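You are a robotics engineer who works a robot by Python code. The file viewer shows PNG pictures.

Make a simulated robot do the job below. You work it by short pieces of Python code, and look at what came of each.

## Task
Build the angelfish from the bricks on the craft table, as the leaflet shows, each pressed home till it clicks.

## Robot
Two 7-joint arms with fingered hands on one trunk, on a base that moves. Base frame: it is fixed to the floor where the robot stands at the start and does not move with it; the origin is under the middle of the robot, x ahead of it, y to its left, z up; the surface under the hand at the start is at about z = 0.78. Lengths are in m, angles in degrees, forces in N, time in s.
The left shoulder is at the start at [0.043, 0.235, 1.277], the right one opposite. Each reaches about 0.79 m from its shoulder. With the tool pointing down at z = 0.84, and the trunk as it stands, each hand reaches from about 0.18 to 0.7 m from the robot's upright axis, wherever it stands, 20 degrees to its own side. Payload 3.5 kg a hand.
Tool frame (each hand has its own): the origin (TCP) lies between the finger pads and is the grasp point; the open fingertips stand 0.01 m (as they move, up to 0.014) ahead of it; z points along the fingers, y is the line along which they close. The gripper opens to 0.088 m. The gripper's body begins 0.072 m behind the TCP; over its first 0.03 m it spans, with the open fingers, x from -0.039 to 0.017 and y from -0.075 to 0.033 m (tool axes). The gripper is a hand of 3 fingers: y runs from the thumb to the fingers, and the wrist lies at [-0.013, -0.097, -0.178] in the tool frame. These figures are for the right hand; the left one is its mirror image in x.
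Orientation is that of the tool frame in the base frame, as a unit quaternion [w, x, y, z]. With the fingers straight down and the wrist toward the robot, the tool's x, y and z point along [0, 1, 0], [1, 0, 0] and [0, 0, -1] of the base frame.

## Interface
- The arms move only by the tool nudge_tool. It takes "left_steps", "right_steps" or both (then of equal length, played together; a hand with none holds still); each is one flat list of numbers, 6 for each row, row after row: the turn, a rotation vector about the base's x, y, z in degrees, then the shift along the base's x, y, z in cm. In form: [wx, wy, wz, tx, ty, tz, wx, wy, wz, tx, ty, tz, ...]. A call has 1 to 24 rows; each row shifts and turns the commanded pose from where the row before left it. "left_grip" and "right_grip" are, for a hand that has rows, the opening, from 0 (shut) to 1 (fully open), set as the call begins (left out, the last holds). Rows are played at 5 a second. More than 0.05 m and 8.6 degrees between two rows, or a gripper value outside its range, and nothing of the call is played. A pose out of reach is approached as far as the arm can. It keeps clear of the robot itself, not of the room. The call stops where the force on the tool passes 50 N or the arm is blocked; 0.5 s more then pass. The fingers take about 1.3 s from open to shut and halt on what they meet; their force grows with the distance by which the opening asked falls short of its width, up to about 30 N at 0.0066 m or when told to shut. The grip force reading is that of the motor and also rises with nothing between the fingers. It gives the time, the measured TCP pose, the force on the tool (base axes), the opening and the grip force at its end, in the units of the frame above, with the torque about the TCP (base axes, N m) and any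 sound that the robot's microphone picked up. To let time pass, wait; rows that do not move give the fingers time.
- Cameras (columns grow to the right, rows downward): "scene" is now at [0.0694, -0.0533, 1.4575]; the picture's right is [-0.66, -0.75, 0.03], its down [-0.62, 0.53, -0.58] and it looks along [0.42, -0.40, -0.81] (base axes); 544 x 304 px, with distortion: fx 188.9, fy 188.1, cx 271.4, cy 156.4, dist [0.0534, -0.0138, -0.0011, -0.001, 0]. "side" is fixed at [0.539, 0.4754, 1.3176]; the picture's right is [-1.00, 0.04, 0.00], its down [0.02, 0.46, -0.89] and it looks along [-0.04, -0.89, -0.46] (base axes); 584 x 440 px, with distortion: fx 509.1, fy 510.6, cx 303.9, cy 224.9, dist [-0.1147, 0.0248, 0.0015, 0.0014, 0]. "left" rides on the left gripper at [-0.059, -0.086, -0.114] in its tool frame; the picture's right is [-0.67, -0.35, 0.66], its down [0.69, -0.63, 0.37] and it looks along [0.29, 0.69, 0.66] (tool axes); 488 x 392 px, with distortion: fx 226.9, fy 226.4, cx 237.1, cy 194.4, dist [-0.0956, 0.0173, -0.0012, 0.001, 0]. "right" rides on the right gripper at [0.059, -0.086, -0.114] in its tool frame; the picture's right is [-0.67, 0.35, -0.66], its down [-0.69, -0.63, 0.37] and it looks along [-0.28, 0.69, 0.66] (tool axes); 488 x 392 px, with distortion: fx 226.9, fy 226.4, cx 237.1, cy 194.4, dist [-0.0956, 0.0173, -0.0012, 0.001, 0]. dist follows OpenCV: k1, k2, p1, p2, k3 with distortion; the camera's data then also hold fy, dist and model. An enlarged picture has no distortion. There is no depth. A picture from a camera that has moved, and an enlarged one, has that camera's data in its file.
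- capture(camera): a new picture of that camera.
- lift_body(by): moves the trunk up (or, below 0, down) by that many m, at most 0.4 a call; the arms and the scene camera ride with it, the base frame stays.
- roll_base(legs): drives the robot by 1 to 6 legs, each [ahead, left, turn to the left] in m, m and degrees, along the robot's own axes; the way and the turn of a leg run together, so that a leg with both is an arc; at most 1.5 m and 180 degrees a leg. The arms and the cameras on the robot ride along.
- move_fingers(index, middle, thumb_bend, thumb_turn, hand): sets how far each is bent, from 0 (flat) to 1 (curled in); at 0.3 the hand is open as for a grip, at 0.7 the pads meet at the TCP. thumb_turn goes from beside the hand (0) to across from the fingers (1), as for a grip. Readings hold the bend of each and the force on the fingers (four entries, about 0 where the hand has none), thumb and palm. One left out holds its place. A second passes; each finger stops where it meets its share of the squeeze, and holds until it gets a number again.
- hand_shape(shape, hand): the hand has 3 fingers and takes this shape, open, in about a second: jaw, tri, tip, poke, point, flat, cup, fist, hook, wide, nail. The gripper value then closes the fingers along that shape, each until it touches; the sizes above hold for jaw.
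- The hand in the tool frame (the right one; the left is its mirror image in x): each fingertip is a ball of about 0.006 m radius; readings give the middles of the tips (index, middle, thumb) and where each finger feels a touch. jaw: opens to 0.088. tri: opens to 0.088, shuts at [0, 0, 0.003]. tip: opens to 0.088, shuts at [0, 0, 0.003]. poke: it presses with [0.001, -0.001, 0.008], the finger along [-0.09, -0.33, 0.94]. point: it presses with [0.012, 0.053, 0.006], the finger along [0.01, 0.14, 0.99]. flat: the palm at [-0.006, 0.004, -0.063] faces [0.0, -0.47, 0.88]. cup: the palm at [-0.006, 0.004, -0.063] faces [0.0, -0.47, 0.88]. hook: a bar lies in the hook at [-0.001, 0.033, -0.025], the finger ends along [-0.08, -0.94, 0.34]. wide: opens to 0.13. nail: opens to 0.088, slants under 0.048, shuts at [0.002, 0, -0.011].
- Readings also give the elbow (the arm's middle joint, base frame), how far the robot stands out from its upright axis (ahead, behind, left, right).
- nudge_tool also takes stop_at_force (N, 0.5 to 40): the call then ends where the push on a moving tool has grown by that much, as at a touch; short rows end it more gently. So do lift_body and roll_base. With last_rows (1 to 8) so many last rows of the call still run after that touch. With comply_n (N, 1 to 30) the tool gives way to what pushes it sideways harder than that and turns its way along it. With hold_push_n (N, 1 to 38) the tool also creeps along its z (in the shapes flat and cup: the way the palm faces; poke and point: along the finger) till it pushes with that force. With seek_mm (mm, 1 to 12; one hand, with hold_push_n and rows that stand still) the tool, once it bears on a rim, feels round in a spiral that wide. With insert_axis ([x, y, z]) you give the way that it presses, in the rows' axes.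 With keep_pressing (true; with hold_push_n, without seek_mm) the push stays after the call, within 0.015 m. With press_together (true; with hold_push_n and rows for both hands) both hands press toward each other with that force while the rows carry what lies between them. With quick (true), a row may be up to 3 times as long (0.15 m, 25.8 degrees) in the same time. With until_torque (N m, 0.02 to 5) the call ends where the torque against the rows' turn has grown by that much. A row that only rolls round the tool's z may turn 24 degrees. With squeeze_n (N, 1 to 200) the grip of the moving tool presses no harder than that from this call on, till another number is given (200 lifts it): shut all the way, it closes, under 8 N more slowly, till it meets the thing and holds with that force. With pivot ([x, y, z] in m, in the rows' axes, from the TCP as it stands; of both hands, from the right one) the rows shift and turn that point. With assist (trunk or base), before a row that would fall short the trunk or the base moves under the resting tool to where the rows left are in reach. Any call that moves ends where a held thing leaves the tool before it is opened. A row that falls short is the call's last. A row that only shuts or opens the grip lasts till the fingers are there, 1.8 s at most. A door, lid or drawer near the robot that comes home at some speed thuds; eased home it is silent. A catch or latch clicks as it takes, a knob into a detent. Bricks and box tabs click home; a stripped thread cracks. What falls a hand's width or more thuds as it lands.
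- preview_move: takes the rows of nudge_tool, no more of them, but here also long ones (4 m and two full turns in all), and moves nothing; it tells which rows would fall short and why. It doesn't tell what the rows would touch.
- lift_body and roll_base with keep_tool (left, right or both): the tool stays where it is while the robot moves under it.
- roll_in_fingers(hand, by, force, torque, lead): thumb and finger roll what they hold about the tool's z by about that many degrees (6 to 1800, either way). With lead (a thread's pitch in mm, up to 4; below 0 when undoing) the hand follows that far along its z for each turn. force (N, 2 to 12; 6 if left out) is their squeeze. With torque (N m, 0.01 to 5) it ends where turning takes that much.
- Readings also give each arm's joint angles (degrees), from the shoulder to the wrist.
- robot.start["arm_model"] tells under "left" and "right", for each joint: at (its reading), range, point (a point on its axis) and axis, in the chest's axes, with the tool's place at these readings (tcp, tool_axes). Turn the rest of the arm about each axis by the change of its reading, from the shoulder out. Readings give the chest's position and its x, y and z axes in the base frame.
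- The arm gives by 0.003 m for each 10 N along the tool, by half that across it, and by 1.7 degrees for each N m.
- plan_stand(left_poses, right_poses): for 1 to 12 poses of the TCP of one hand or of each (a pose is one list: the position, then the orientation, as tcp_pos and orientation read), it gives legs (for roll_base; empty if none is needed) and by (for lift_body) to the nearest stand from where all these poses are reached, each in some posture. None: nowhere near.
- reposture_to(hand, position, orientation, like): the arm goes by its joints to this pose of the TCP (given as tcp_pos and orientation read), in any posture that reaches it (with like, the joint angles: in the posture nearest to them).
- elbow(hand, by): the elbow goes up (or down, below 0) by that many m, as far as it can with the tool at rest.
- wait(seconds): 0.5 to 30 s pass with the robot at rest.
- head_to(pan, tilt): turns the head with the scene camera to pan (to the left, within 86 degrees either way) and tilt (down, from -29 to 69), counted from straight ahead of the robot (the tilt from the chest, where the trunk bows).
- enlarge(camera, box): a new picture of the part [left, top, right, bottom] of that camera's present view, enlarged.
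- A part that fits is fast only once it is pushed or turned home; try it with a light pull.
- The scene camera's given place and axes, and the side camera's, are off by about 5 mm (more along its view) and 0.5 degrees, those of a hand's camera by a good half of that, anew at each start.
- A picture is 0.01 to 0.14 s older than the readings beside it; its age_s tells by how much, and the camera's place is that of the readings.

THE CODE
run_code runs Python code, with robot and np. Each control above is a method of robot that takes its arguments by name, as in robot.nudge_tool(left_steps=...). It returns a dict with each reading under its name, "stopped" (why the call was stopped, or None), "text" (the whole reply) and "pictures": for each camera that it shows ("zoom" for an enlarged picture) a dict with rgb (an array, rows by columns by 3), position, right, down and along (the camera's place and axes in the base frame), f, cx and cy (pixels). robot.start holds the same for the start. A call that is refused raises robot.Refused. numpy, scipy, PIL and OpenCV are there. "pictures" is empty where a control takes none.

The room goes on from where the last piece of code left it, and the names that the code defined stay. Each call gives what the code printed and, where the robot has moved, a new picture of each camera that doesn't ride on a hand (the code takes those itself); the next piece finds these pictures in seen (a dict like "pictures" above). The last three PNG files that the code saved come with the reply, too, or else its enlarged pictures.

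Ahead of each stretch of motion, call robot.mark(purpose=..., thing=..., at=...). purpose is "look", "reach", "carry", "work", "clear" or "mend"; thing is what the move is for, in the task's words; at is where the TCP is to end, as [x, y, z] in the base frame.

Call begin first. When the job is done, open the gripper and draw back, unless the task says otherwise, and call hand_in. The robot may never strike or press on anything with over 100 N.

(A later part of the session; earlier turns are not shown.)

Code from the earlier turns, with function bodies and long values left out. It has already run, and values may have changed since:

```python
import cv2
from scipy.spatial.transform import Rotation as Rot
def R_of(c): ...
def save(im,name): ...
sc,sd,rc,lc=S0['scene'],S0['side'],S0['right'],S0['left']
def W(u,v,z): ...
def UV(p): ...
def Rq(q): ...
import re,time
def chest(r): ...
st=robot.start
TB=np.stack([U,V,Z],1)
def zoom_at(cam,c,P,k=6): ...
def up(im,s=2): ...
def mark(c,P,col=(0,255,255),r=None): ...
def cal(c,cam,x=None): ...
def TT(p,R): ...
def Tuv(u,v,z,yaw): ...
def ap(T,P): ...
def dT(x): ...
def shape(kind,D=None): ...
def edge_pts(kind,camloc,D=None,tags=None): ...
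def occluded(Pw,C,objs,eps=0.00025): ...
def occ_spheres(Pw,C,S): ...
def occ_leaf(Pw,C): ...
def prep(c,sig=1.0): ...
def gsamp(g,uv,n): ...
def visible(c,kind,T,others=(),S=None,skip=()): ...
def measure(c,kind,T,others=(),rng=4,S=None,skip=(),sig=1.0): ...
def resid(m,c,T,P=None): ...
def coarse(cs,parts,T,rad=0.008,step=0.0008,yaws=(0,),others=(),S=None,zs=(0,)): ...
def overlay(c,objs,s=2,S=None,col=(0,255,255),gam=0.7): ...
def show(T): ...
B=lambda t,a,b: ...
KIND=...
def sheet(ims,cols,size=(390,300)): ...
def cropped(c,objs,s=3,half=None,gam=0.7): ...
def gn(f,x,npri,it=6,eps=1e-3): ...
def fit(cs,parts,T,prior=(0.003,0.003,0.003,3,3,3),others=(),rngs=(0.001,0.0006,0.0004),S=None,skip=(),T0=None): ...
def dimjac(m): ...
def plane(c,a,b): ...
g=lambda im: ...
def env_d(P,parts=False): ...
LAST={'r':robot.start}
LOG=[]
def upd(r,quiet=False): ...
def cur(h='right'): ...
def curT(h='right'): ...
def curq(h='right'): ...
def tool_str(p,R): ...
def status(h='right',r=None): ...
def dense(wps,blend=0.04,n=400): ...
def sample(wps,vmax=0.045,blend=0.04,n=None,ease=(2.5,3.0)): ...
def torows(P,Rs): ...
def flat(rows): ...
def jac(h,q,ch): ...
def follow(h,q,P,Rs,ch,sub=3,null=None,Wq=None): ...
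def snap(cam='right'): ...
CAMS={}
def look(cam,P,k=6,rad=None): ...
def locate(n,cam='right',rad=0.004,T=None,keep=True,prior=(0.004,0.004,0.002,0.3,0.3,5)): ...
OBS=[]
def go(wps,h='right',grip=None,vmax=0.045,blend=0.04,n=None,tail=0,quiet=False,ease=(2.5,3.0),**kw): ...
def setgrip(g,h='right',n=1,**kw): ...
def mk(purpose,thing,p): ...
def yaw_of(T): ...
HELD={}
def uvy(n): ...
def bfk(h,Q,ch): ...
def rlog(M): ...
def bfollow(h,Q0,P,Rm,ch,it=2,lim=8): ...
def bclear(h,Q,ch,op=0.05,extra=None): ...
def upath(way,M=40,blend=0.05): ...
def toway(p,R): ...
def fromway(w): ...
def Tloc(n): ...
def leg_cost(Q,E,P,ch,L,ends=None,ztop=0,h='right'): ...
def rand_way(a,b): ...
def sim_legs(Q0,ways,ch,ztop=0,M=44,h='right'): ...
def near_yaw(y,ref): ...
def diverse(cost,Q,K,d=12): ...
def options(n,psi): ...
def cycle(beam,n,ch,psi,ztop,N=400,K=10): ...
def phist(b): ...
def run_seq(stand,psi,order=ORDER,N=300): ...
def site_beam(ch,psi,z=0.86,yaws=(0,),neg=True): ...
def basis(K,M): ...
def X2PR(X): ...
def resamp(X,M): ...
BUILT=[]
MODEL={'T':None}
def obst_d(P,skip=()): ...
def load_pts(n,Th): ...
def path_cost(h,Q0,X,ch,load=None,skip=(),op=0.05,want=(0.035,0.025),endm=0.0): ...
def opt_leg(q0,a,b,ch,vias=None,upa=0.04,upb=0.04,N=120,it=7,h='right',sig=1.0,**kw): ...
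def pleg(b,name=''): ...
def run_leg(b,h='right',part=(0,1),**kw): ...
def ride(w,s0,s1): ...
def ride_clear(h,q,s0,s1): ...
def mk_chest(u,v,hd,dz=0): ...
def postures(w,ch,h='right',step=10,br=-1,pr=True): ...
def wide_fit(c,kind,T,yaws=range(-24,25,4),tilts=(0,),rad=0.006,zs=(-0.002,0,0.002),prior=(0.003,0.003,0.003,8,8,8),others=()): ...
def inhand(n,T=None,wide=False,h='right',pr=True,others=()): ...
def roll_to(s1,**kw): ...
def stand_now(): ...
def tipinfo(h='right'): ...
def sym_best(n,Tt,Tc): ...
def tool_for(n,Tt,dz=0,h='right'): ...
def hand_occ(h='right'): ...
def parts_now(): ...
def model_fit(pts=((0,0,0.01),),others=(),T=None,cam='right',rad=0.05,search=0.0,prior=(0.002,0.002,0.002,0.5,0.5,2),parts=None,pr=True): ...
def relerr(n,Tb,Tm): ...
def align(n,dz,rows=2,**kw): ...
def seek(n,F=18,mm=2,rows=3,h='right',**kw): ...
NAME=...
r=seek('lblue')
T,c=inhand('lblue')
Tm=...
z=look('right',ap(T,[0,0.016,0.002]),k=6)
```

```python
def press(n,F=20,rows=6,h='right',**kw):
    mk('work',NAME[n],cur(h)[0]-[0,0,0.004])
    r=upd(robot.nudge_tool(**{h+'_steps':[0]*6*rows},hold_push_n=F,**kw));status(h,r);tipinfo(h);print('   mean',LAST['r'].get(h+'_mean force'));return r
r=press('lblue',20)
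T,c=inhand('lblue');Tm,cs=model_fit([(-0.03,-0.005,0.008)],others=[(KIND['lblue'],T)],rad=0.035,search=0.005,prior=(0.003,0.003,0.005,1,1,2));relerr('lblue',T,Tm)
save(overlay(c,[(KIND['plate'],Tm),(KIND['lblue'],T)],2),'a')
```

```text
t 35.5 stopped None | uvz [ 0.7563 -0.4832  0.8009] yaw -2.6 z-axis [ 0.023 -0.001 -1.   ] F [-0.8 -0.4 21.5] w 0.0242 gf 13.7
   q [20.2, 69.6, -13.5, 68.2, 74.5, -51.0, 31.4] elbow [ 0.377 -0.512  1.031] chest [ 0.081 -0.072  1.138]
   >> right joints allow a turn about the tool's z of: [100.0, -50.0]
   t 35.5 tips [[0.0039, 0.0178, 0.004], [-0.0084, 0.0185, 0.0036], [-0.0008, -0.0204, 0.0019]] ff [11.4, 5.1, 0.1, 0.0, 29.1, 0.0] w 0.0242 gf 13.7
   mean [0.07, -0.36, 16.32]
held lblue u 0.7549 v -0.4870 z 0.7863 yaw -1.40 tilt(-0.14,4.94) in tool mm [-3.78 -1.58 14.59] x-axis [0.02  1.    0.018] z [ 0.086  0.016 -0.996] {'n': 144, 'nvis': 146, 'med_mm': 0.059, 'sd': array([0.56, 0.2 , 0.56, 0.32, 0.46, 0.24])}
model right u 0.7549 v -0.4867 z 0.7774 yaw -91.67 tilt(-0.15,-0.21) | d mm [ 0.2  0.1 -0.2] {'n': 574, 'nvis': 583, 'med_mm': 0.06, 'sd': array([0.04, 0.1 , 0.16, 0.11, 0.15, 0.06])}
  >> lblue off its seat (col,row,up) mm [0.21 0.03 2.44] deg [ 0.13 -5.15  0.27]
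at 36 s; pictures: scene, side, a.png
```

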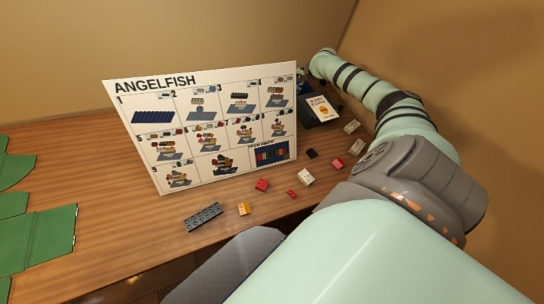

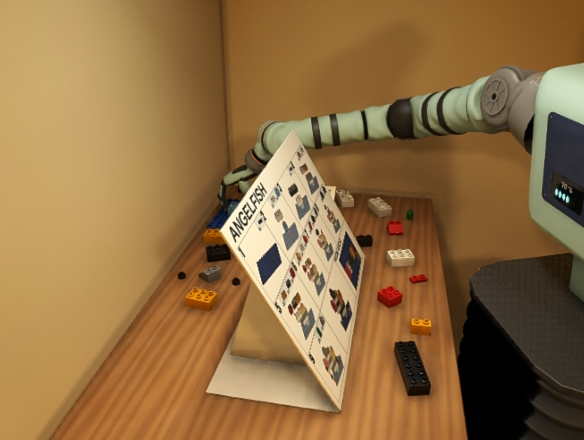

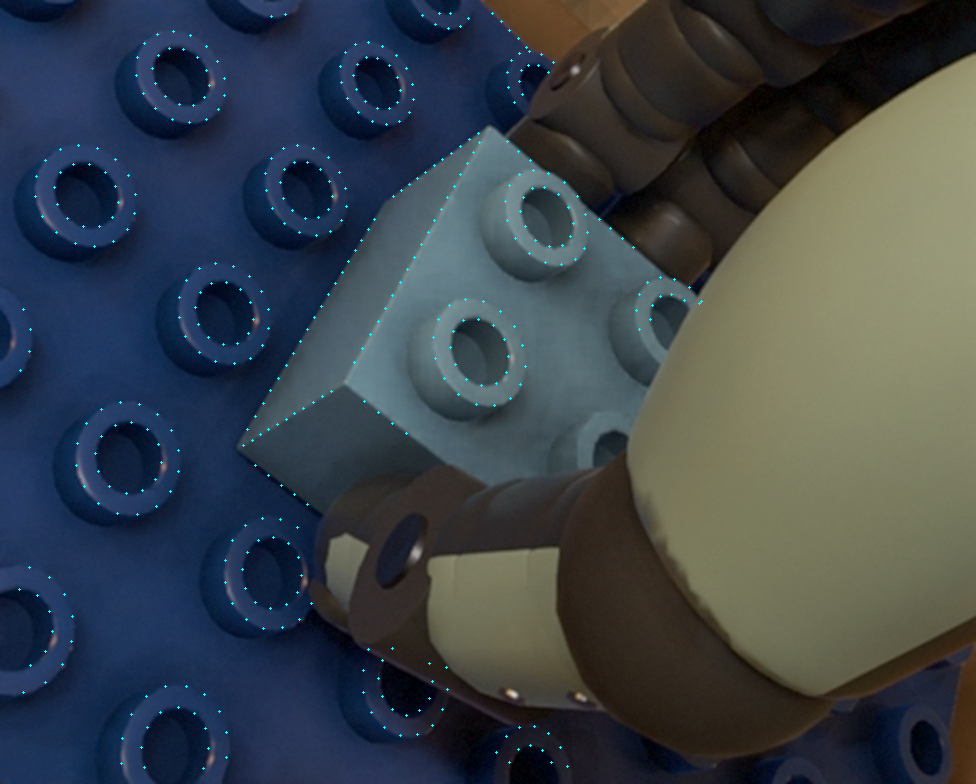

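```python
print([l for l in r['text'].split('\n') if l.startswith('right') or not l.startswith('left')])
Tt=curT();tc=ap(Tt,np.array(LAST['r']['right_touch']));print('in brick',ap(np.linalg.inv(T),tc)*1000);print('in plate',ap(np.linalg.inv(Tm),tc)*1000)
z=look('right',ap(T,[-0.016,0.0,0.004]),k=6);z2=look('scene',ap(T,[0,0.0,0.01]),k=6);z3=look('side',ap(T,[0,0.0,0.01]),k=6)
save(up(g(z['rgb']),2),'b');save(np.hstack([cv2.resize(g(z2['rgb']),(1088,614)),cv2.resize(g(z3['rgb']),(810,614))]),'c')
```

```text
['time_s: 35.5', 'right_tcp_pos: [0.6459, -0.6232, 0.8009]', 'right_orientation: [0.009, 0.788, 0.616, 0.007]', 'right_force: [-0.9, -0.2, 21.5]', 'right_mean force: [0.07, -0.36, 16.32]', 'right_ft_torque: [0.15, 0.3, -0.01]', 'right_gripper_width: 0.0242', 'right_grip_force: 13.7', 'right_shape: jaw', 'right_bend: [0.58, 0.59, 0.59, 1.0]', 'right_finger forces: [11.4, 5.1, 0.1, 0.0, 29.1, 0.0]', 'right_fingertips: [[0.0039, 0.0178, 0.004], [-0.0084, 0.0185, 0.0036], [-0.0008, -0.0204, 0.0019]]', 'right_touch: [[0.003, 0.0147, 0.0038], [-0.0089, 0.0152, 0.0041], [0.0009, -0.0195, 0.006]]', 'right_joint angles: [20.2, 69.6, -13.5, 68.2, 74.5, -51.0, 31.4]', 'right_elbow: [0.2681, -0.5763, 1.0309]', "right joints allow a turn about the tool's z of: [100.0, -50.0]", 'trunk travel left (down, up): [-0.214, 0.24]', 'robot x, y, heading: [0.0453, -0.093, 8.8]', 'stands out: [0.552, 0.258, 0.601, 0.649]', 'chest position: [0.0655, -0.0866, 1.1385]', 'chest axes: [[0.9774, 0.1485, -0.1502], [-0.1505, 0.9886, -0.0025], [0.1481, 0.0251, 0.9887]]', 'head pan, tilt: [-41.5, 52.6]']
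in brick [[ 16.2129   5.4717  11.5975]
 [ 16.4756  -6.3671  10.2848]
 [-17.9771   4.3159   8.665 ]]
in plate [[ -6.3608  16.1857  19.9303]
 [  5.5467  16.5054  19.6864]
 [ -4.7843 -17.9916  17.0457]]
at 36 s; pictures: b.png, c.png
```

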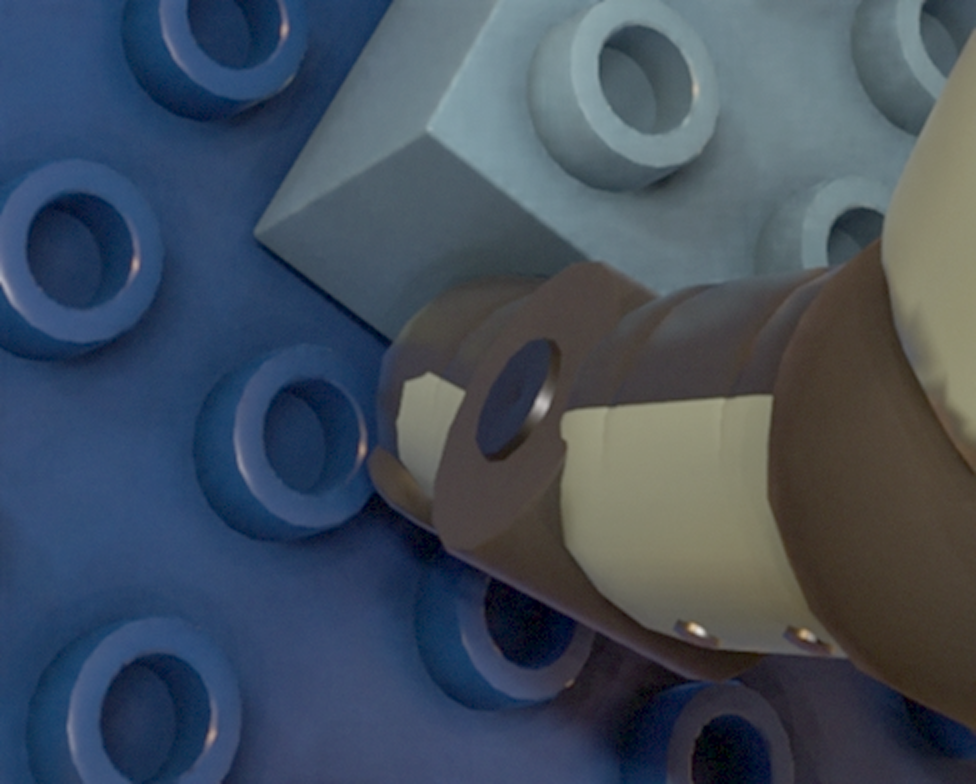

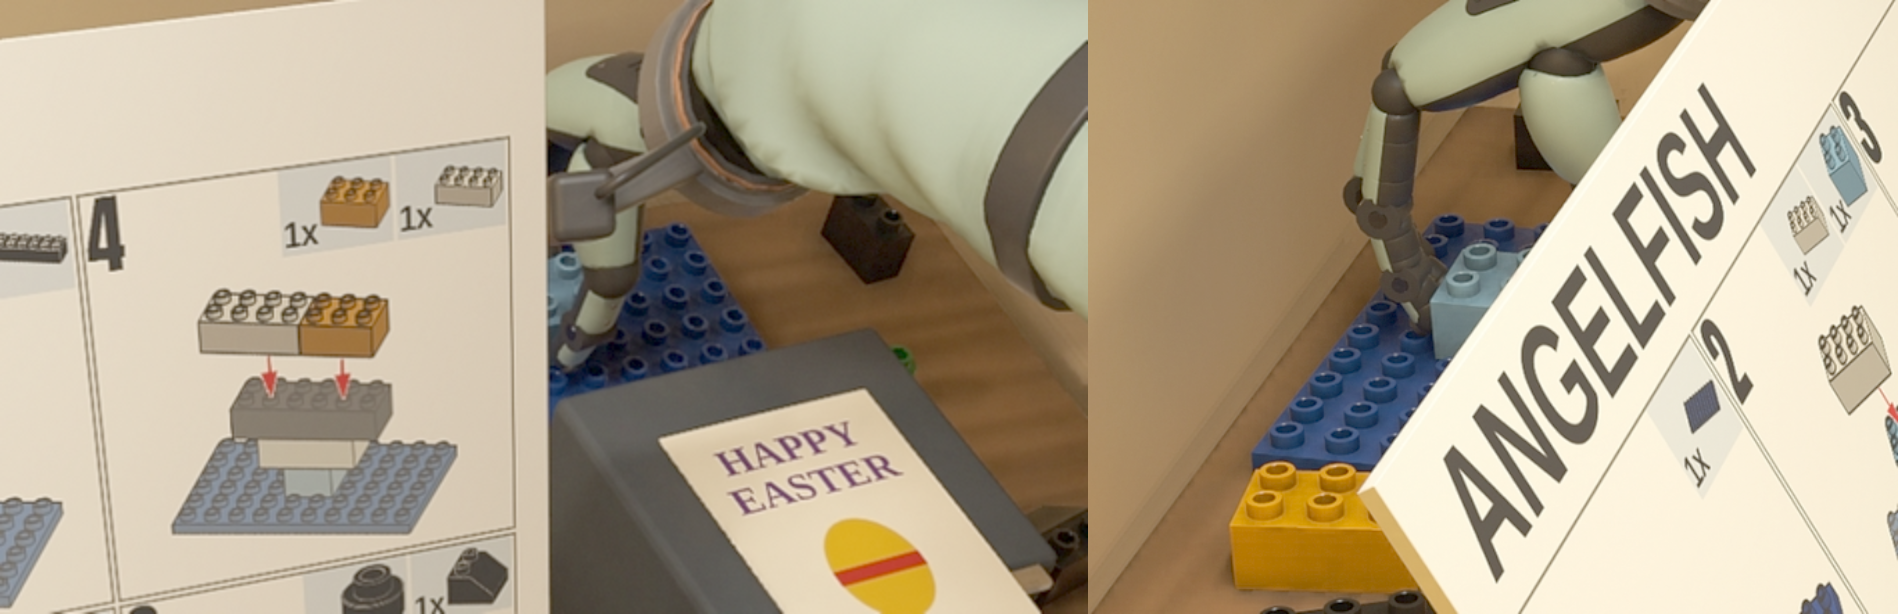

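```python
def step(d_mm,h='right',rot=(0,0,0),rows=1,tail=0,**kw):
    d=TB@np.array(d_mm,float)/10/rows;w=TB@np.array(rot,float)/rows
    r=upd(robot.nudge_tool(**{h+'_steps':flat([np.r_[w,d]]*rows+[np.zeros(6)]*tail)},**kw));status(h,r);return r
mk('mend',NAME['lblue'],cur()[0]+[0,0,0.004])
step([0,0,5.5]);tipinfo()
T,c=inhand('lblue');Tm,cs=model_fit([(-0.03,-0.005,0.008)],others=[(KIND['lblue'],T)],rad=0.035,search=0.003,prior=(0.003,0.003,0.005,1,1,2));relerr('lblue',T,Tm);MODEL['T']=Tm
```

```text
t 36.0 stopped None | uvz [ 0.757  -0.4839  0.8009] yaw -2.4 z-axis [ 0.02  -0.001 -1.   ] F [ 1.4  1.3 10.4] w 0.0237 gf 14.2
   q [20.0, 69.9, -13.4, 68.7, 74.6, -51.2, 31.7] elbow [ 0.376 -0.515  1.032] chest [ 0.084 -0.073  1.138]
   >> right joints allow a turn about the tool's z of: [100.0, -50.0]
   t 36.0 tips [[0.0039, 0.0178, 0.004], [-0.0085, 0.0161, 0.004], [-0.0009, -0.021, 0.0025]] ff [10.5, 5.1, 0.1, 0.1, 20.9, 0.1] w 0.0237 gf 14.2
held lblue u 0.7552 v -0.4873 z 0.7883 yaw -1.39 tilt(-0.20,4.95) in tool mm [-3.49 -1.91 12.57] x-axis [0.018 1.    0.014] z [ 0.086  0.013 -0.996] {'n': 143, 'nvis': 145, 'med_mm': 0.059, 'sd': array([0.56, 0.21, 0.57, 0.32, 0.46, 0.24])}
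model right u 0.7551 v -0.4871 z 0.7795 yaw -91.70 tilt(-0.11,-0.14) | d mm [ 0.3 -0.3  1.9] {'n': 572, 'nvis': 580, 'med_mm': 0.06, 'sd': array([0.04, 0.1 , 0.16, 0.11, 0.15, 0.05])}
  >> lblue off its seat (col,row,up) mm [0.21 0.11 2.36] deg [ 0.23 -5.1   0.3 ]
at 36 s; pictures: scene, side, 412_zoom.png, 413_zoom.png
```

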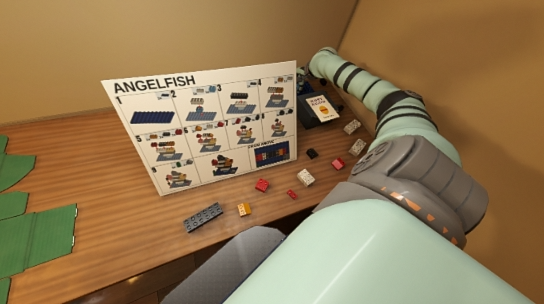

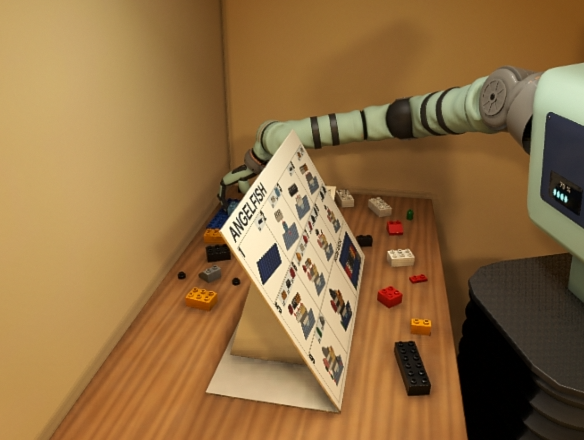

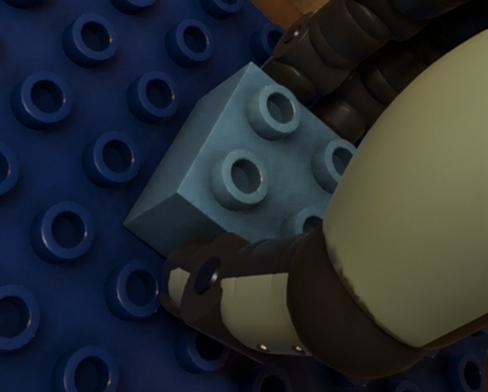

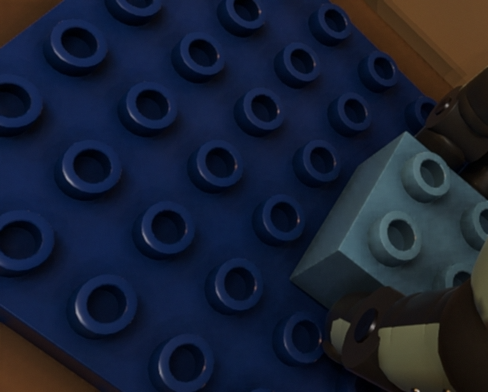

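```python
for (cam,t),c_ in CAMS.items():
    if cam!='right': continue
    d=[x for x in LOG if x['time_s']==t][-1];p=np.array(d['right_tcp_pos']);R=Rq(d['right_orientation'])
    print(t,(R.T@(c_['position']-p)*1000).round(2),(R.T@c_['along']).round(4),c_['age_s'])
print((Rq(st['right_orientation']).T@(rc['position']-st['right_tcp_pos'])*1000).round(2))
r=robot.capture(camera='right');print(r['text']);print({k:v for k,v in r['pictures']['right'].items() if k!='rgb'})
print([(n,c_['raw']['position']) for n,c_,_ in OBS[:2]],c['raw']['position'])
```

```text
9.4 [  59.37  -85.19 -113.56] [-0.2856  0.6956  0.6591] 0.047
11.2 [  58.65  -87.4  -113.7 ] [-0.2881  0.6938  0.6601] 0.02
13.2 [  59.51  -84.76 -114.01] [-0.2858  0.6963  0.6584] 0.034
14.9 [  60.59  -87.17 -115.89] [-0.282   0.6955  0.6609] 0.037
15.4 [  61.21  -86.97 -115.82] [-0.2852  0.6947  0.6603] 0.048
15.9 [  61.11  -86.95 -115.72] [-0.2853  0.6947  0.6603] 0.026
16.7 [  59.11  -85.6  -114.63] [-0.284   0.6951  0.6606] 0.027
34.0 [  57.9   -85.38 -113.39] [-0.2836  0.6943  0.6614] 0.025
35.5 [  58.06  -85.46 -113.28] [-0.2845  0.6952  0.6601] 0.028
36.0 [  58.29  -85.06 -115.45] [-0.2864  0.6947  0.6598] 0.029
[  59.3  -85.5 -114.6]
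taken
{'position': array([ 0.5755, -0.5465,  0.9146]), 'right': array([ 0.164 , -0.7303,  0.6632]), 'down': array([-0.7682, -0.5163, -0.3786]), 'along': array([ 0.6189, -0.4473, -0.6457]), 'f': 226.9, 'cx': 237.1, 'cy': 194.4, 'fy': 226.4, 'dist': array([-0.0956,  0.0173, -0.0012,  0.001 ,  0.    ]), 'model': 'radial', 'age_s': 0.029}
[('lblue', array([ 0.1793, -0.3801,  0.9623])), ('wh3', array([ 0.1793, -0.3801,  0.9623]))] [ 0.5755 -0.5465  0.9146]
at 36 s; pictures: none, as the robot has not moved
```

```python
Ms=[]
for (cam,t),c_ in list(CAMS.items())+[(('right',0.0),rc)]:
    if cam!='right': continue
    d=[x for x in LOG+[st] if x['time_s']==t][-1];Ms.append(np.linalg.inv(TT(d['right_tcp_pos'],Rq(d['right_orientation'])))@TT(c_['position'],R_of(c_).T))
CIT=TT(np.mean([m[:3,3] for m in Ms],0),Rot.from_matrix([m[:3,:3] for m in Ms]).mean().as_matrix());print(CIT)
def cur(h='right'):
    r=LAST['r'];key=(h,r['time_s'])
    if h=='right':
        if key not in CAMS: CAMS[key]=snap(h)
        c_=CAMS[key];T=TT(c_['position'],R_of(c_).T)@np.linalg.inv(CIT);return T[:3,3],T[:3,:3]
    return np.array(r[h+'_tcp_pos'],float),Rq(r[h+'_orientation'])
def status(h='right',r=None):
    d=LAST['r'];print('t',d['time_s'],'stopped',d['stopped'],'|',tool_str(*cur(h)),'read',UV(np.array(d[h+'_tcp_pos'])).round(4),'F',UV(np.array(d[h+'_force'])).round(1),'w',d[h+'_gripper_width'],'gf',d[h+'_grip_force'])
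    print('   q',d[h+'_joint angles'],'elbow',UV(np.array(d[h+'_elbow'])).round(3))
    if r is not None:
        ex_=[l for l in r['text'].split('\n') if not re.match(r'(time_s|left_|right_|trunk travel|robot x|stands out|chest |head pan|(left|right) joints allow)',l)]
        if ex_: print('   >>',' | '.join(ex_))
T,c=inhand('lblue')
step([0,0,4.5]);tipinfo()
T,c=inhand('lblue');Tm,cs=model_fit([(-0.03,-0.005,0.008)],others=[(KIND['lblue'],T)],rad=0.035,search=0.003,prior=(0.003,0.003,0.005,1,1,2));relerr('lblue',T,Tm);MODEL['T']=Tm
```

```text
[[-0.6697 -0.6858 -0.2851  0.0594]
 [ 0.3485 -0.6291  0.6948 -0.0859]
 [-0.6558  0.3659  0.6603 -0.1145]
 [ 0.      0.      0.      1.    ]]
held lblue u 0.7553 v -0.4874 z 0.7882 yaw -1.35 tilt(-0.19,4.95) in tool mm [-2.28 -2.68 13.63] x-axis [0.02  1.    0.015] z [ 0.086  0.013 -0.996] {'n': 149, 'nvis': 152, 'med_mm': 0.06, 'sd': array([0.53, 0.2 , 0.55, 0.31, 0.44, 0.24])}
t 36.5 stopped None | uvz [ 0.7578 -0.4851  0.802 ] yaw -2.5 z-axis [ 0.021 -0.001 -1.   ] read [ 0.7571 -0.4838  0.8011] F [-0.2  0.5  4.2] w 0.0237 gf 14.7
   q [19.7, 70.2, -13.3, 69.3, 74.4, -51.3, 32.3] elbow [ 0.377 -0.52   1.032]
   t 36.5 tips [[0.0038, 0.0165, 0.0038], [-0.0085, 0.0161, 0.004], [-0.0009, -0.021, 0.0025]] ff [10.0, 4.8, 0.0, 0.1, 15.7, 0.0] w 0.0237 gf 14.7
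held lblue u 0.7551 v -0.4874 z 0.7883 yaw -1.44 tilt(-0.13,4.93) in tool mm [-2.4  -2.91 13.61] x-axis [0.019 1.    0.016] z [ 0.086  0.015 -0.996] {'n': 147, 'nvis': 149, 'med_mm': 0.063, 'sd': array([0.54, 0.2 , 0.55, 0.31, 0.46, 0.24])}
model right u 0.7550 v -0.4872 z 0.7795 yaw -91.72 tilt(-0.11,-0.16) | d mm [-0.1 -0.1 -0. ] {'n': 584, 'nvis': 594, 'med_mm': 0.055, 'sd': array([0.04, 0.1 , 0.16, 0.11, 0.15, 0.06])}
  >> lblue off its seat (col,row,up) mm [0.2  0.06 2.39] deg [ 0.16 -5.1   0.27]
at 37 s; pictures: scene, side, 416_zoom.png, 419_zoom.png, 420_zoom.png
```

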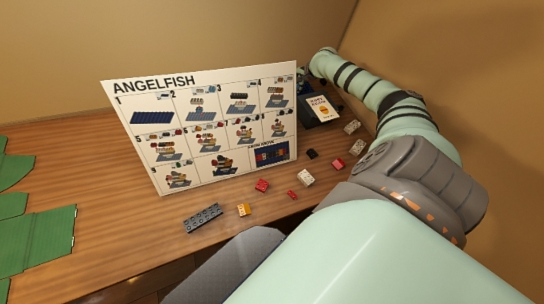

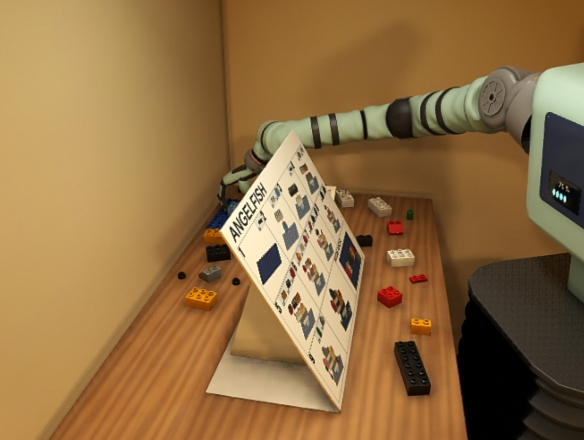

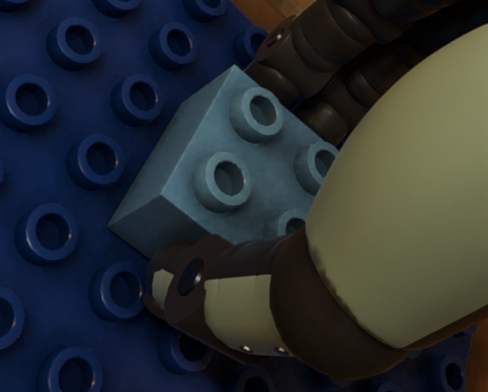

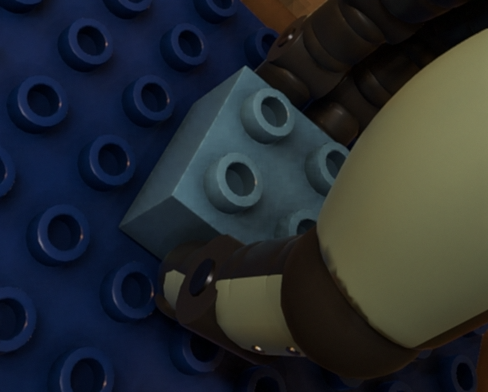

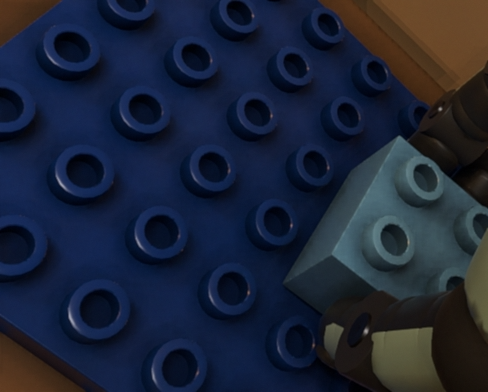

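```python
def rows_uv(L): return flat([np.r_[TB@np.array(l[3:6] if len(l)>3 else (0,0,0),float),TB@np.array(l[:3],float)/10] for l in L])
mk('mend',NAME['lblue'],cur()[0]+[0,0,0.005])
r=upd(robot.nudge_tool(right_steps=rows_uv([(0,0,3),(0,0,0),(-1.2,-1.0,4.5,0,1.2,0.8)]),right_grip=0.47));status('right',r);tipinfo()
T,c=inhand('lblue',T);Tm,cs=model_fit([(-0.03,-0.005,0.008)],others=[(KIND['lblue'],T)],rad=0.035,search=0.003,prior=(0.003,0.003,0.005,1,1,2));relerr('lblue',T,Tm);MODEL['T']=Tm
save(overlay(c,[(KIND['plate'],Tm),(KIND['lblue'],T)],2),'a')
```

```text
t 37.6 stopped None | uvz [ 0.7548 -0.4861  0.807 ] yaw -2.1 z-axis [ 0.001 -0.003 -1.   ] read [ 0.7558 -0.4849  0.8063] F [-0.  -0.3  0.2] w 0.0386 gf 0.0
   q [19.8, 71.1, -13.2, 69.5, 76.6, -53.0, 31.6] elbow [ 0.376 -0.517  1.036]
   t 37.6 tips [[0.0053, 0.0259, 0.0044], [-0.0088, 0.0256, 0.0038], [-0.0002, -0.0279, 0.0024]] ff [0.1, 0.0, 0.0, 0.1, 0.0, 0.0] w 0.0386 gf 0.0
held lblue u 0.7527 v -0.4872 z 0.7876 yaw -1.34 tilt(-0.29,4.86) in tool mm [-1.12 -2.1  19.41] x-axis [ 0.013  1.    -0.006] z [ 0.082 -0.007 -0.997] {'n': 177, 'nvis': 178, 'med_mm': 0.054, 'sd': array([0.42, 0.14, 0.45, 0.29, 0.37, 0.22])}
model right u 0.7526 v -0.4870 z 0.7789 yaw -91.61 tilt(-0.13,-0.17) | d mm [-2.5  0.1 -0.6] {'n': 566, 'nvis': 570, 'med_mm': 0.062, 'sd': array([0.04, 0.1 , 0.17, 0.12, 0.16, 0.06])}
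  >> lblue off its seat (col,row,up) mm [0.19 0.14 2.35] deg [ 0.29 -5.02  0.27]
at 38 s; pictures: scene, side, a.png
```

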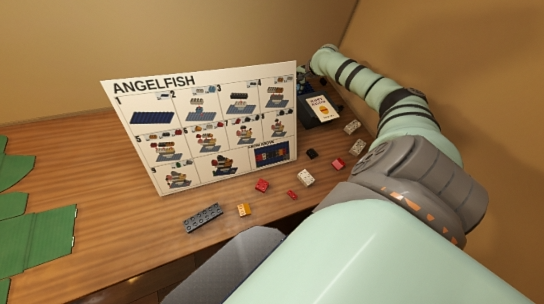

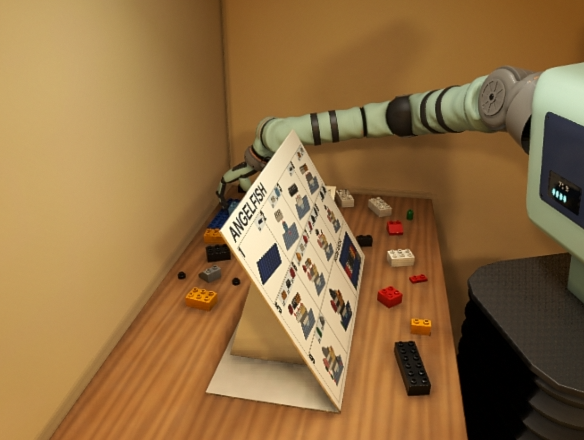

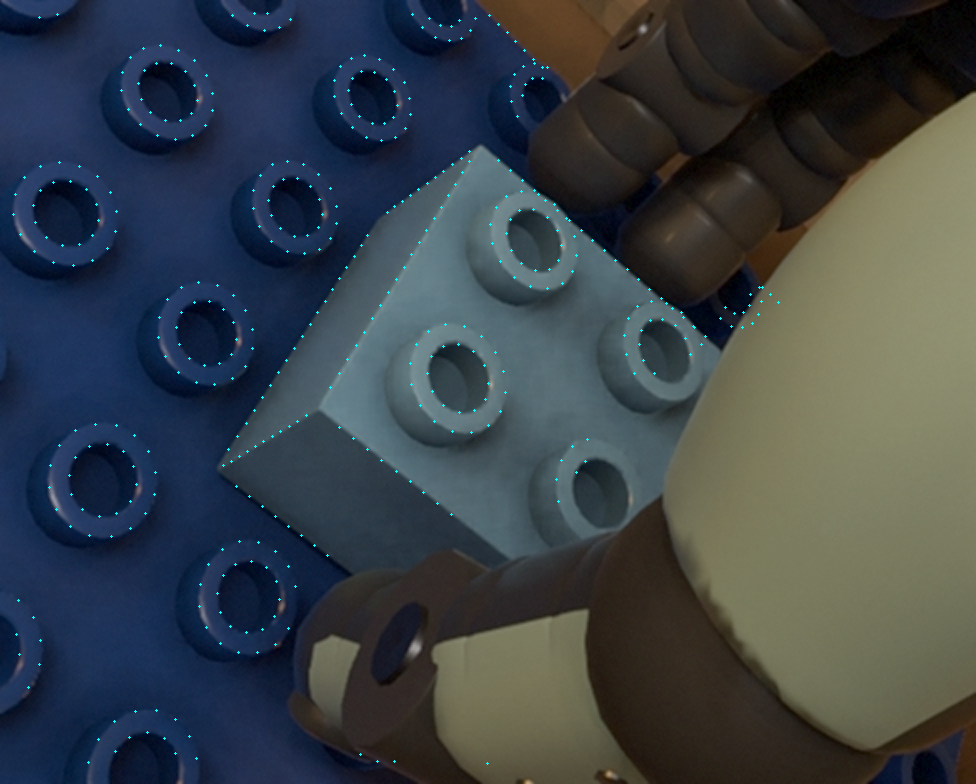

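```python
setgrip(0,squeeze_n=20)
r=press('lblue',26,rows=7);print(LAST['r']['right_touch'],LAST['r']['right_ft_torque'])
T,c=inhand('lblue');Tm,cs=model_fit([(-0.03,-0.005,0.008)],others=[(KIND['lblue'],T)],rad=0.035,search=0.004,prior=(0.003,0.003,0.005,1,1,2));relerr('lblue',T,Tm)
save(overlay(c,[(KIND['plate'],Tm),(KIND['lblue'],T)],2),'a')
```

```text
t 38.7 stopped None | uvz [ 0.7548 -0.4863  0.8068] yaw -2.1 z-axis [ 0.001 -0.003 -1.   ] read [ 0.7557 -0.485   0.8061] F [-0.1 -0.1  0.2] w 0.0256 gf 20.2
   q [19.8, 71.1, -13.2, 69.5, 76.6, -53.0, 31.6] elbow [ 0.376 -0.517  1.036]
   tips [[0.0052, 0.0179, 0.0041], [-0.0089, 0.0195, 0.0034], [-0.0002, -0.0206, 0.0034]] ff [9.0, 3.7, 0.1, 0.1, 12.9, 0.1]
t 40.4 stopped None | uvz [ 0.7548 -0.4861  0.7992] yaw -2.3 z-axis [ 0.011 -0.005 -1.   ] read [ 0.7551 -0.4852  0.799 ] F [ 0.8 -3.5 22.2] w 0.0251 gf 20.0
   q [20.7, 69.5, -13.7, 67.3, 75.3, -51.5, 30.2] elbow [ 0.378 -0.515  1.031]
   >> heard: click
   t 40.4 tips [[0.0045, 0.0166, 0.0035], [-0.0104, 0.0181, 0.0031], [-0.0013, -0.02, 0.0022]] ff [17.1, 7.3, 0.0, 0.0, 23.3, 0.0] w 0.0251 gf 20.0
   mean [0.21, -3.03, 16.76]
[[0.0059, 0.0148, 0.0027], [-0.0098, 0.0152, 0.0032], [-0.001, -0.0169, 0.0018]] [0.0, -0.01, -0.07]
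held lblue u 0.7525 v -0.4871 z 0.7848 yaw -1.67 tilt(-0.35,0.39) in tool mm [-0.99 -2.42 14.35] x-axis [0.011 1.    0.005] z [ 0.002  0.005 -1.   ] {'n': 151, 'nvis': 153, 'med_mm': 0.058, 'sd': array([0.47, 0.19, 0.51, 0.31, 0.4 , 0.24])}
model right u 0.7523 v -0.4868 z 0.7784 yaw -92.19 tilt(-0.08,-0.23) | d mm [-0.3  0.2 -0.5] {'n': 582, 'nvis': 591, 'med_mm': 0.062, 'sd': array([0.04, 0.1 , 0.16, 0.11, 0.15, 0.06])}
  >> lblue off its seat (col,row,up) mm [ 0.24  0.3  -0.01] deg [ 0.3  -0.61  0.52]
at 40 s; pictures: scene, side, a.png
```

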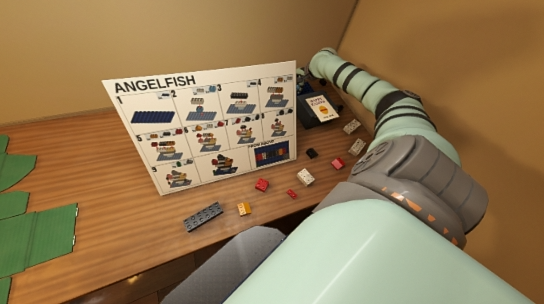

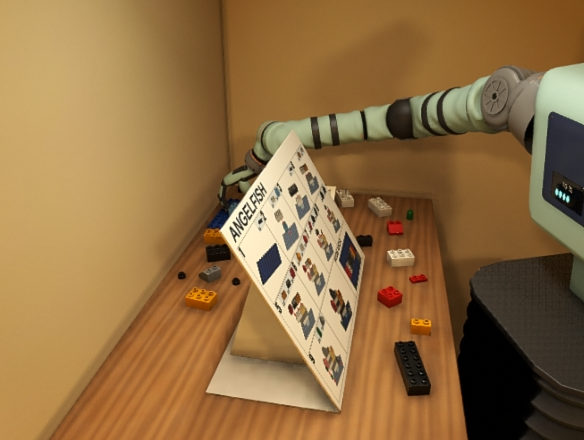

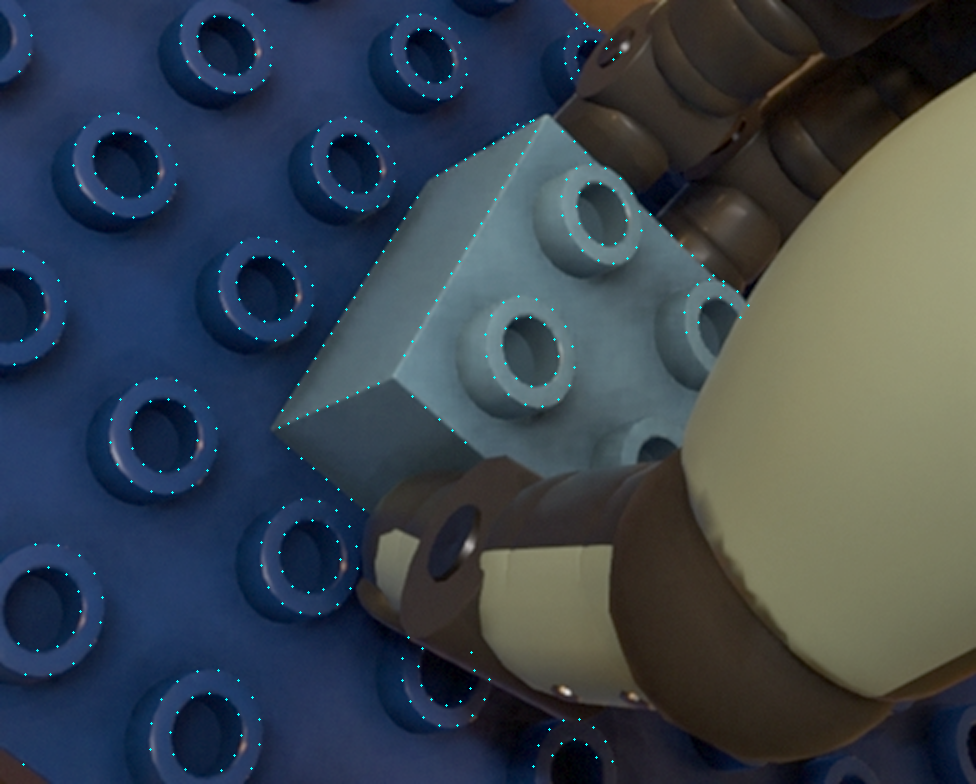

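```python
BUILT.append('lblue');MODEL['T']=Tm
mk('carry','blue base plate',cur()[0]+[0,0,0.025])
r=upd(robot.nudge_tool(right_steps=rows_uv([(0,0,6),(0,0,6),(0,0,5),(-1,0,8),(-2,0,12)]+[(0,0,0)]*2)));status('right',r);tipinfo();print(LAST['r']['right_mean force'])
T,c=inhand('lblue');Tm,cs=model_fit([(-0.03,-0.005,0.008)],T=T@np.linalg.inv(sym_best('lblue',MODEL['T']@Tloc('lblue'),T))@MODEL['T'],rad=0.05,search=0.002,prior=(0.003,0.003,0.005,3,3,3));relerr('lblue',T,Tm)
HELD['plate']=np.linalg.inv(curT())@Tm
save(overlay(cs[0],[(KIND['plate'],Tm),(KIND['lblue'],T)],2),'a')
```

```text
t 41.9 stopped None | uvz [ 0.7521 -0.4854  0.8245] yaw -2.1 z-axis [-0.001 -0.003 -1.   ] read [ 0.7529 -0.4863  0.8242] F [ 0.2  0.9 -0.4] w 0.0238 gf 19.8
   q [18.7, 73.5, -12.2, 72.3, 78.0, -54.8, 33.7] elbow [ 0.372 -0.527  1.047]
   t 41.9 tips [[0.0059, 0.0174, 0.0031], [-0.0104, 0.0181, 0.0031], [0.0, -0.021, 0.002]] ff [13.4, 6.3, 0.1, 0.0, 19.5, 0.0] w 0.0238 gf 19.8
[0.22, 0.18, -0.01]
held lblue u 0.7490 v -0.4858 z 0.8088 yaw -1.28 tilt(0.42,1.13) in tool mm [-0.38 -3.02 15.74] x-axis [0.014 1.    0.006] z [ 0.017  0.006 -1.   ] {'n': 156, 'nvis': 159, 'med_mm': 0.062, 'sd': array([0.51, 0.19, 0.52, 0.3 , 0.4 , 0.24])}
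model right u 0.7490 v -0.4857 z 0.8021 yaw -91.72 tilt(0.59,0.69) | d mm [ 0.   0.2 -0.3] {'n': 1114, 'nvis': 1137, 'med_mm': 0.092, 'sd': array([0.03, 0.07, 0.1 , 0.1 , 0.11, 0.05])}
  >> lblue off its seat (col,row,up) mm [ 0.11 -0.04  0.29] deg [ 0.17 -0.44  0.44]
at 42 s; pictures: scene, side, a.png
```

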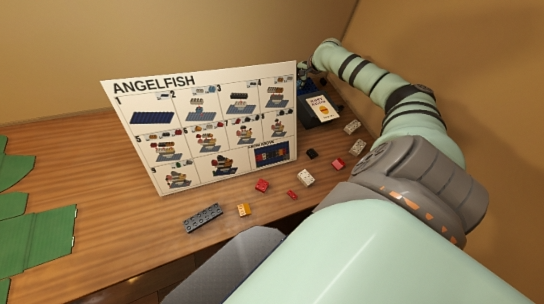

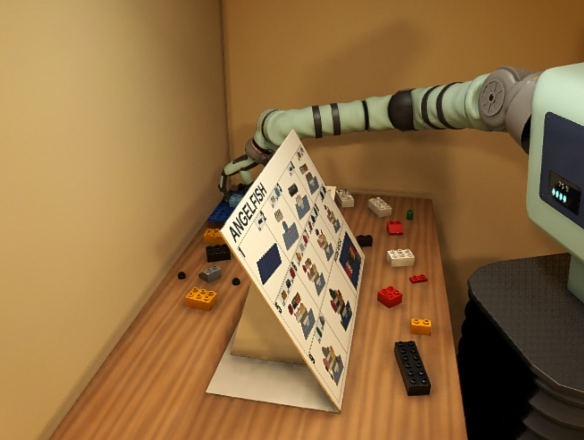

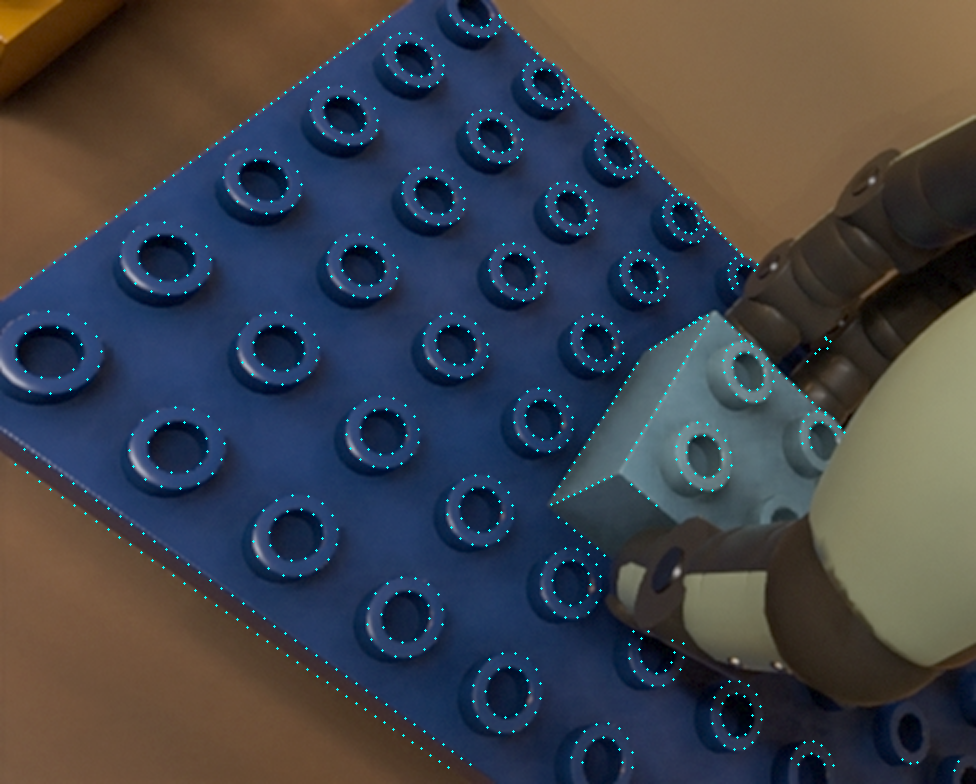

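```python
F0=np.array([0.0,0.0,11.4,0.0]);MODEL['T']=None
mk('carry','blue base plate',cur()[0]+[0,0,0.12])
r=upd(robot.lift_body(by=0.12));status('right',r);print(stand_now())
print('ride',ride_clear('right',curq(),stand_now(),F0))
mk('carry','blue base plate',W(*ride(toway(*cur()),stand_now(),F0)[:3]))
roll_to(F0)
SITE=(0.39,0.165);ch=chest(LAST['r'])
for w in ([0.39,0.165,0.82,45,0,0],[0.39,0.165,0.98,45,0,0],[0.38,0.175,0.95,225,0,0],[0.38,0.175,0.95,-135,0,0]):
    print(w);postures(w,ch,step=15,br=0)
ld=load_pts('plate',HELD['plate']);ld=np.vstack([ld])
l=opt_leg(curq(),toway(*cur()),[0.39,0.165,0.815,45,0,0],ch,vias=[[0.46,-0.48,0.93],[0.36,-0.36,0.90],[0.35,-0.12,0.88],[0.36,0.08,0.87]],upa=0,upb=0.04,load=ld);pleg(l);print(l['C'].round(3))
```

```text
t 43.9 stopped None | uvz [ 0.7522 -0.4858  0.9438] yaw -2.0 z-axis [ 0.003 -0.004 -1.   ] read [ 0.7521 -0.4859  0.9432] F [-0.6 -0.2 -0.5] w 0.0238 gf 20.0
   q [23.9, 66.1, -15.3, 62.6, 75.4, -57.7, 28.4] elbow [ 0.366 -0.506  1.153]
[ 0.0707 -0.0765 20.0575 -0.0034]
ride [115.  35.]
leg [-0.0473, 0.0929, -8.66] stand [-0.0013 -0.0008 11.4527 -0.0025]
t 46.0 stopped None | uvz [ 0.613  -0.5107  0.9434] yaw -10.6 z-axis [ 0.004 -0.004 -1.   ] read [ 0.6123 -0.5074  0.9454] F [-0.   0.6 -0.3] w 0.0215 gf 19.9
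   q [24.0, 66.1, -15.3, 62.6, 75.5, -57.8, 28.4] elbow [ 0.228 -0.473  1.153]
[0.39, 0.165, 0.82, 45, 0, 0]
    [ 40   9 -63  81  33 -70  61] elbow [ 0.26 -0.19  1.03] clr 155 80
    [ 55  14 -82  81  38 -63  79] elbow [ 0.32 -0.19  1.08] clr 155 137
    [  70   14 -100   81   41  -55   96] elbow [ 0.35 -0.16  1.14] clr 155 143
    [  85    8 -119   81   40  -45  116] elbow [ 0.36 -0.11  1.2 ] clr 155 143
    [ 100   -5 -140   80   32  -34  147] elbow [ 0.32 -0.04  1.26] clr 155 118
[0.39, 0.165, 0.98, 45, 0, 0]
    [  40    2  -42  101   48 -108   62] elbow [ 0.26 -0.16  1.03] clr 191 63
    [ 55  15 -58 102  58 -97  77] elbow [ 0.33 -0.19  1.09] clr 191 144
    [ 70  22 -74 102  62 -85  88] elbow [ 0.37 -0.2   1.17] clr 194 160
    [ 85  25 -89 102  63 -71  97] elbow [ 0.38 -0.18  1.24] clr 225 160
    [  85   25  -89  102 -156   71 -122] elbow [ 0.38 -0.18  1.24] clr 225 160
    [ 100   23 -105  102   62  -56  107] elbow [ 0.38 -0.15  1.31] clr 235 160
    [ 100   23 -105  102 -148   56 -103] elbow [ 0.38 -0.15  1.31] clr 235 160
    [ 115   16 -121  102   57  -41  121] elbow [ 0.35 -0.1   1.37] clr 235 145
    [ 115   16 -121  102 -144   41  -80] elbow [ 0.35 -0.1   1.37] clr 235 145
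    [ 130    3 -137  101   36  -25  152] elbow [ 0.29 -0.04  1.41] clr 235 102
    [ 130    3 -137  101 -156   25  -40] elbow [ 0.29 -0.04  1.41] clr 235 102
[0.38, 0.175, 0.95, 225, 0, 0]
   none
[0.38, 0.175, 0.95, -135, 0, 0]
   none
 cost 0.92 arm/hand/self/joint/err/viol/len [90 82 49 14  1  0 87] qend [ 34   5 -55  80  29 -70  53]
[[  0.613  -0.511   0.943 -10.582  -0.272  -0.165]
 [  0.428  -0.465   0.964   2.626   1.831  -1.305]
 [  0.366  -0.362   0.898  14.479   1.902   0.365]
 [  0.365   0.029   0.879  60.339   2.889   0.943]
 [  0.348   0.105   0.895  53.99    1.084   1.171]
 [  0.39    0.165   0.87   45.      0.      0.   ]
 [  0.39    0.165   0.843  45.      0.      0.   ]
 [  0.39    0.165   0.815  45.      0.      0.   ]]
at 46 s; pictures: scene, side
```

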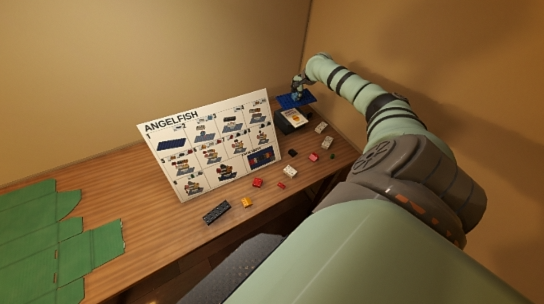

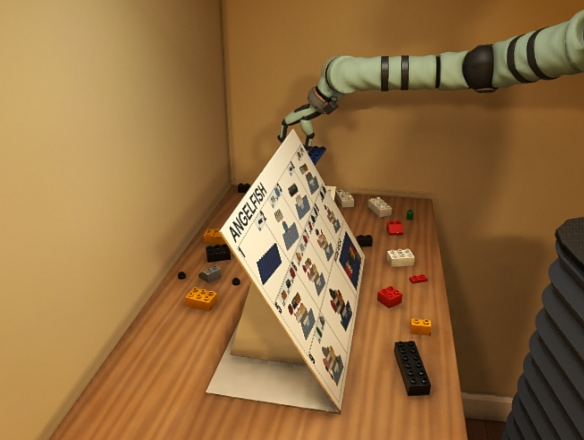

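```python
l=opt_leg(curq(),toway(*cur()),[0.39,0.165,0.812,44.5,0,0],ch,vias=[[0.43,-0.47,0.95],[0.355,-0.36,0.90],[0.35,-0.05,0.88],[0.36,0.10,0.875]],upa=0,upb=0.04,load=ld,sig=0.5);pleg(l)
P,Rm=X2PR(l['X']);Y=np.einsum('mij,kj->mki',Rm,ld)+P[:,None];print('load clr',env_d(Y).min(),'lowest mid',Y[:70,:,2].min())
mk('carry','blue base plate',P[-1])
run_leg(l,vmax=0.047);print(l['Q'][-1].round())
upd(robot.head_to(pan=5,tilt=55))
Tm,cs=model_fit([(-0.03,-0.005,0.008)],T=curT()@HELD['plate'],rad=0.05,search=0.003,prior=(0.003,0.003,0.005,3,3,3));HELD['plate']=np.linalg.inv(curT())@Tm
```

```text
cost 0.90 arm/hand/self/joint/err/viol/len [93 70 44 15  1  0 87] qend [ 34   5 -55  79  28 -70  53]
load clr 0.02200492162303029 lowest mid 0.8315335290638429
t 51.5 stopped None | uvz [0.3909 0.1661 0.8141] yaw 44.4 z-axis [-0.002 -0.003 -1.   ] read [0.3912 0.1676 0.8128] F [ 0.3  0.2 -0.5] w 0.0219 gf 19.9
   q [35.5, 5.2, -57.2, 79.4, 28.9, -70.6, 55.9] elbow [ 0.243 -0.182  1.011]
   rows 21 err mm [0.9 1.1 2.1] deg [-0.16  0.11 -0.06]
[ 34.   5. -55.  79.  28. -70.  53.]
model right u 0.3892 v 0.1632 z 0.7909 yaw -43.42 tilt(0.38,2.16) | d mm [ 0.3 -0.4 -1. ] {'n': 1100, 'nvis': 1140, 'med_mm': 0.11, 'sd': array([0.03, 0.07, 0.11, 0.1 , 0.11, 0.05])}
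at 53 s; pictures: scene, side, 448_zoom.png
```

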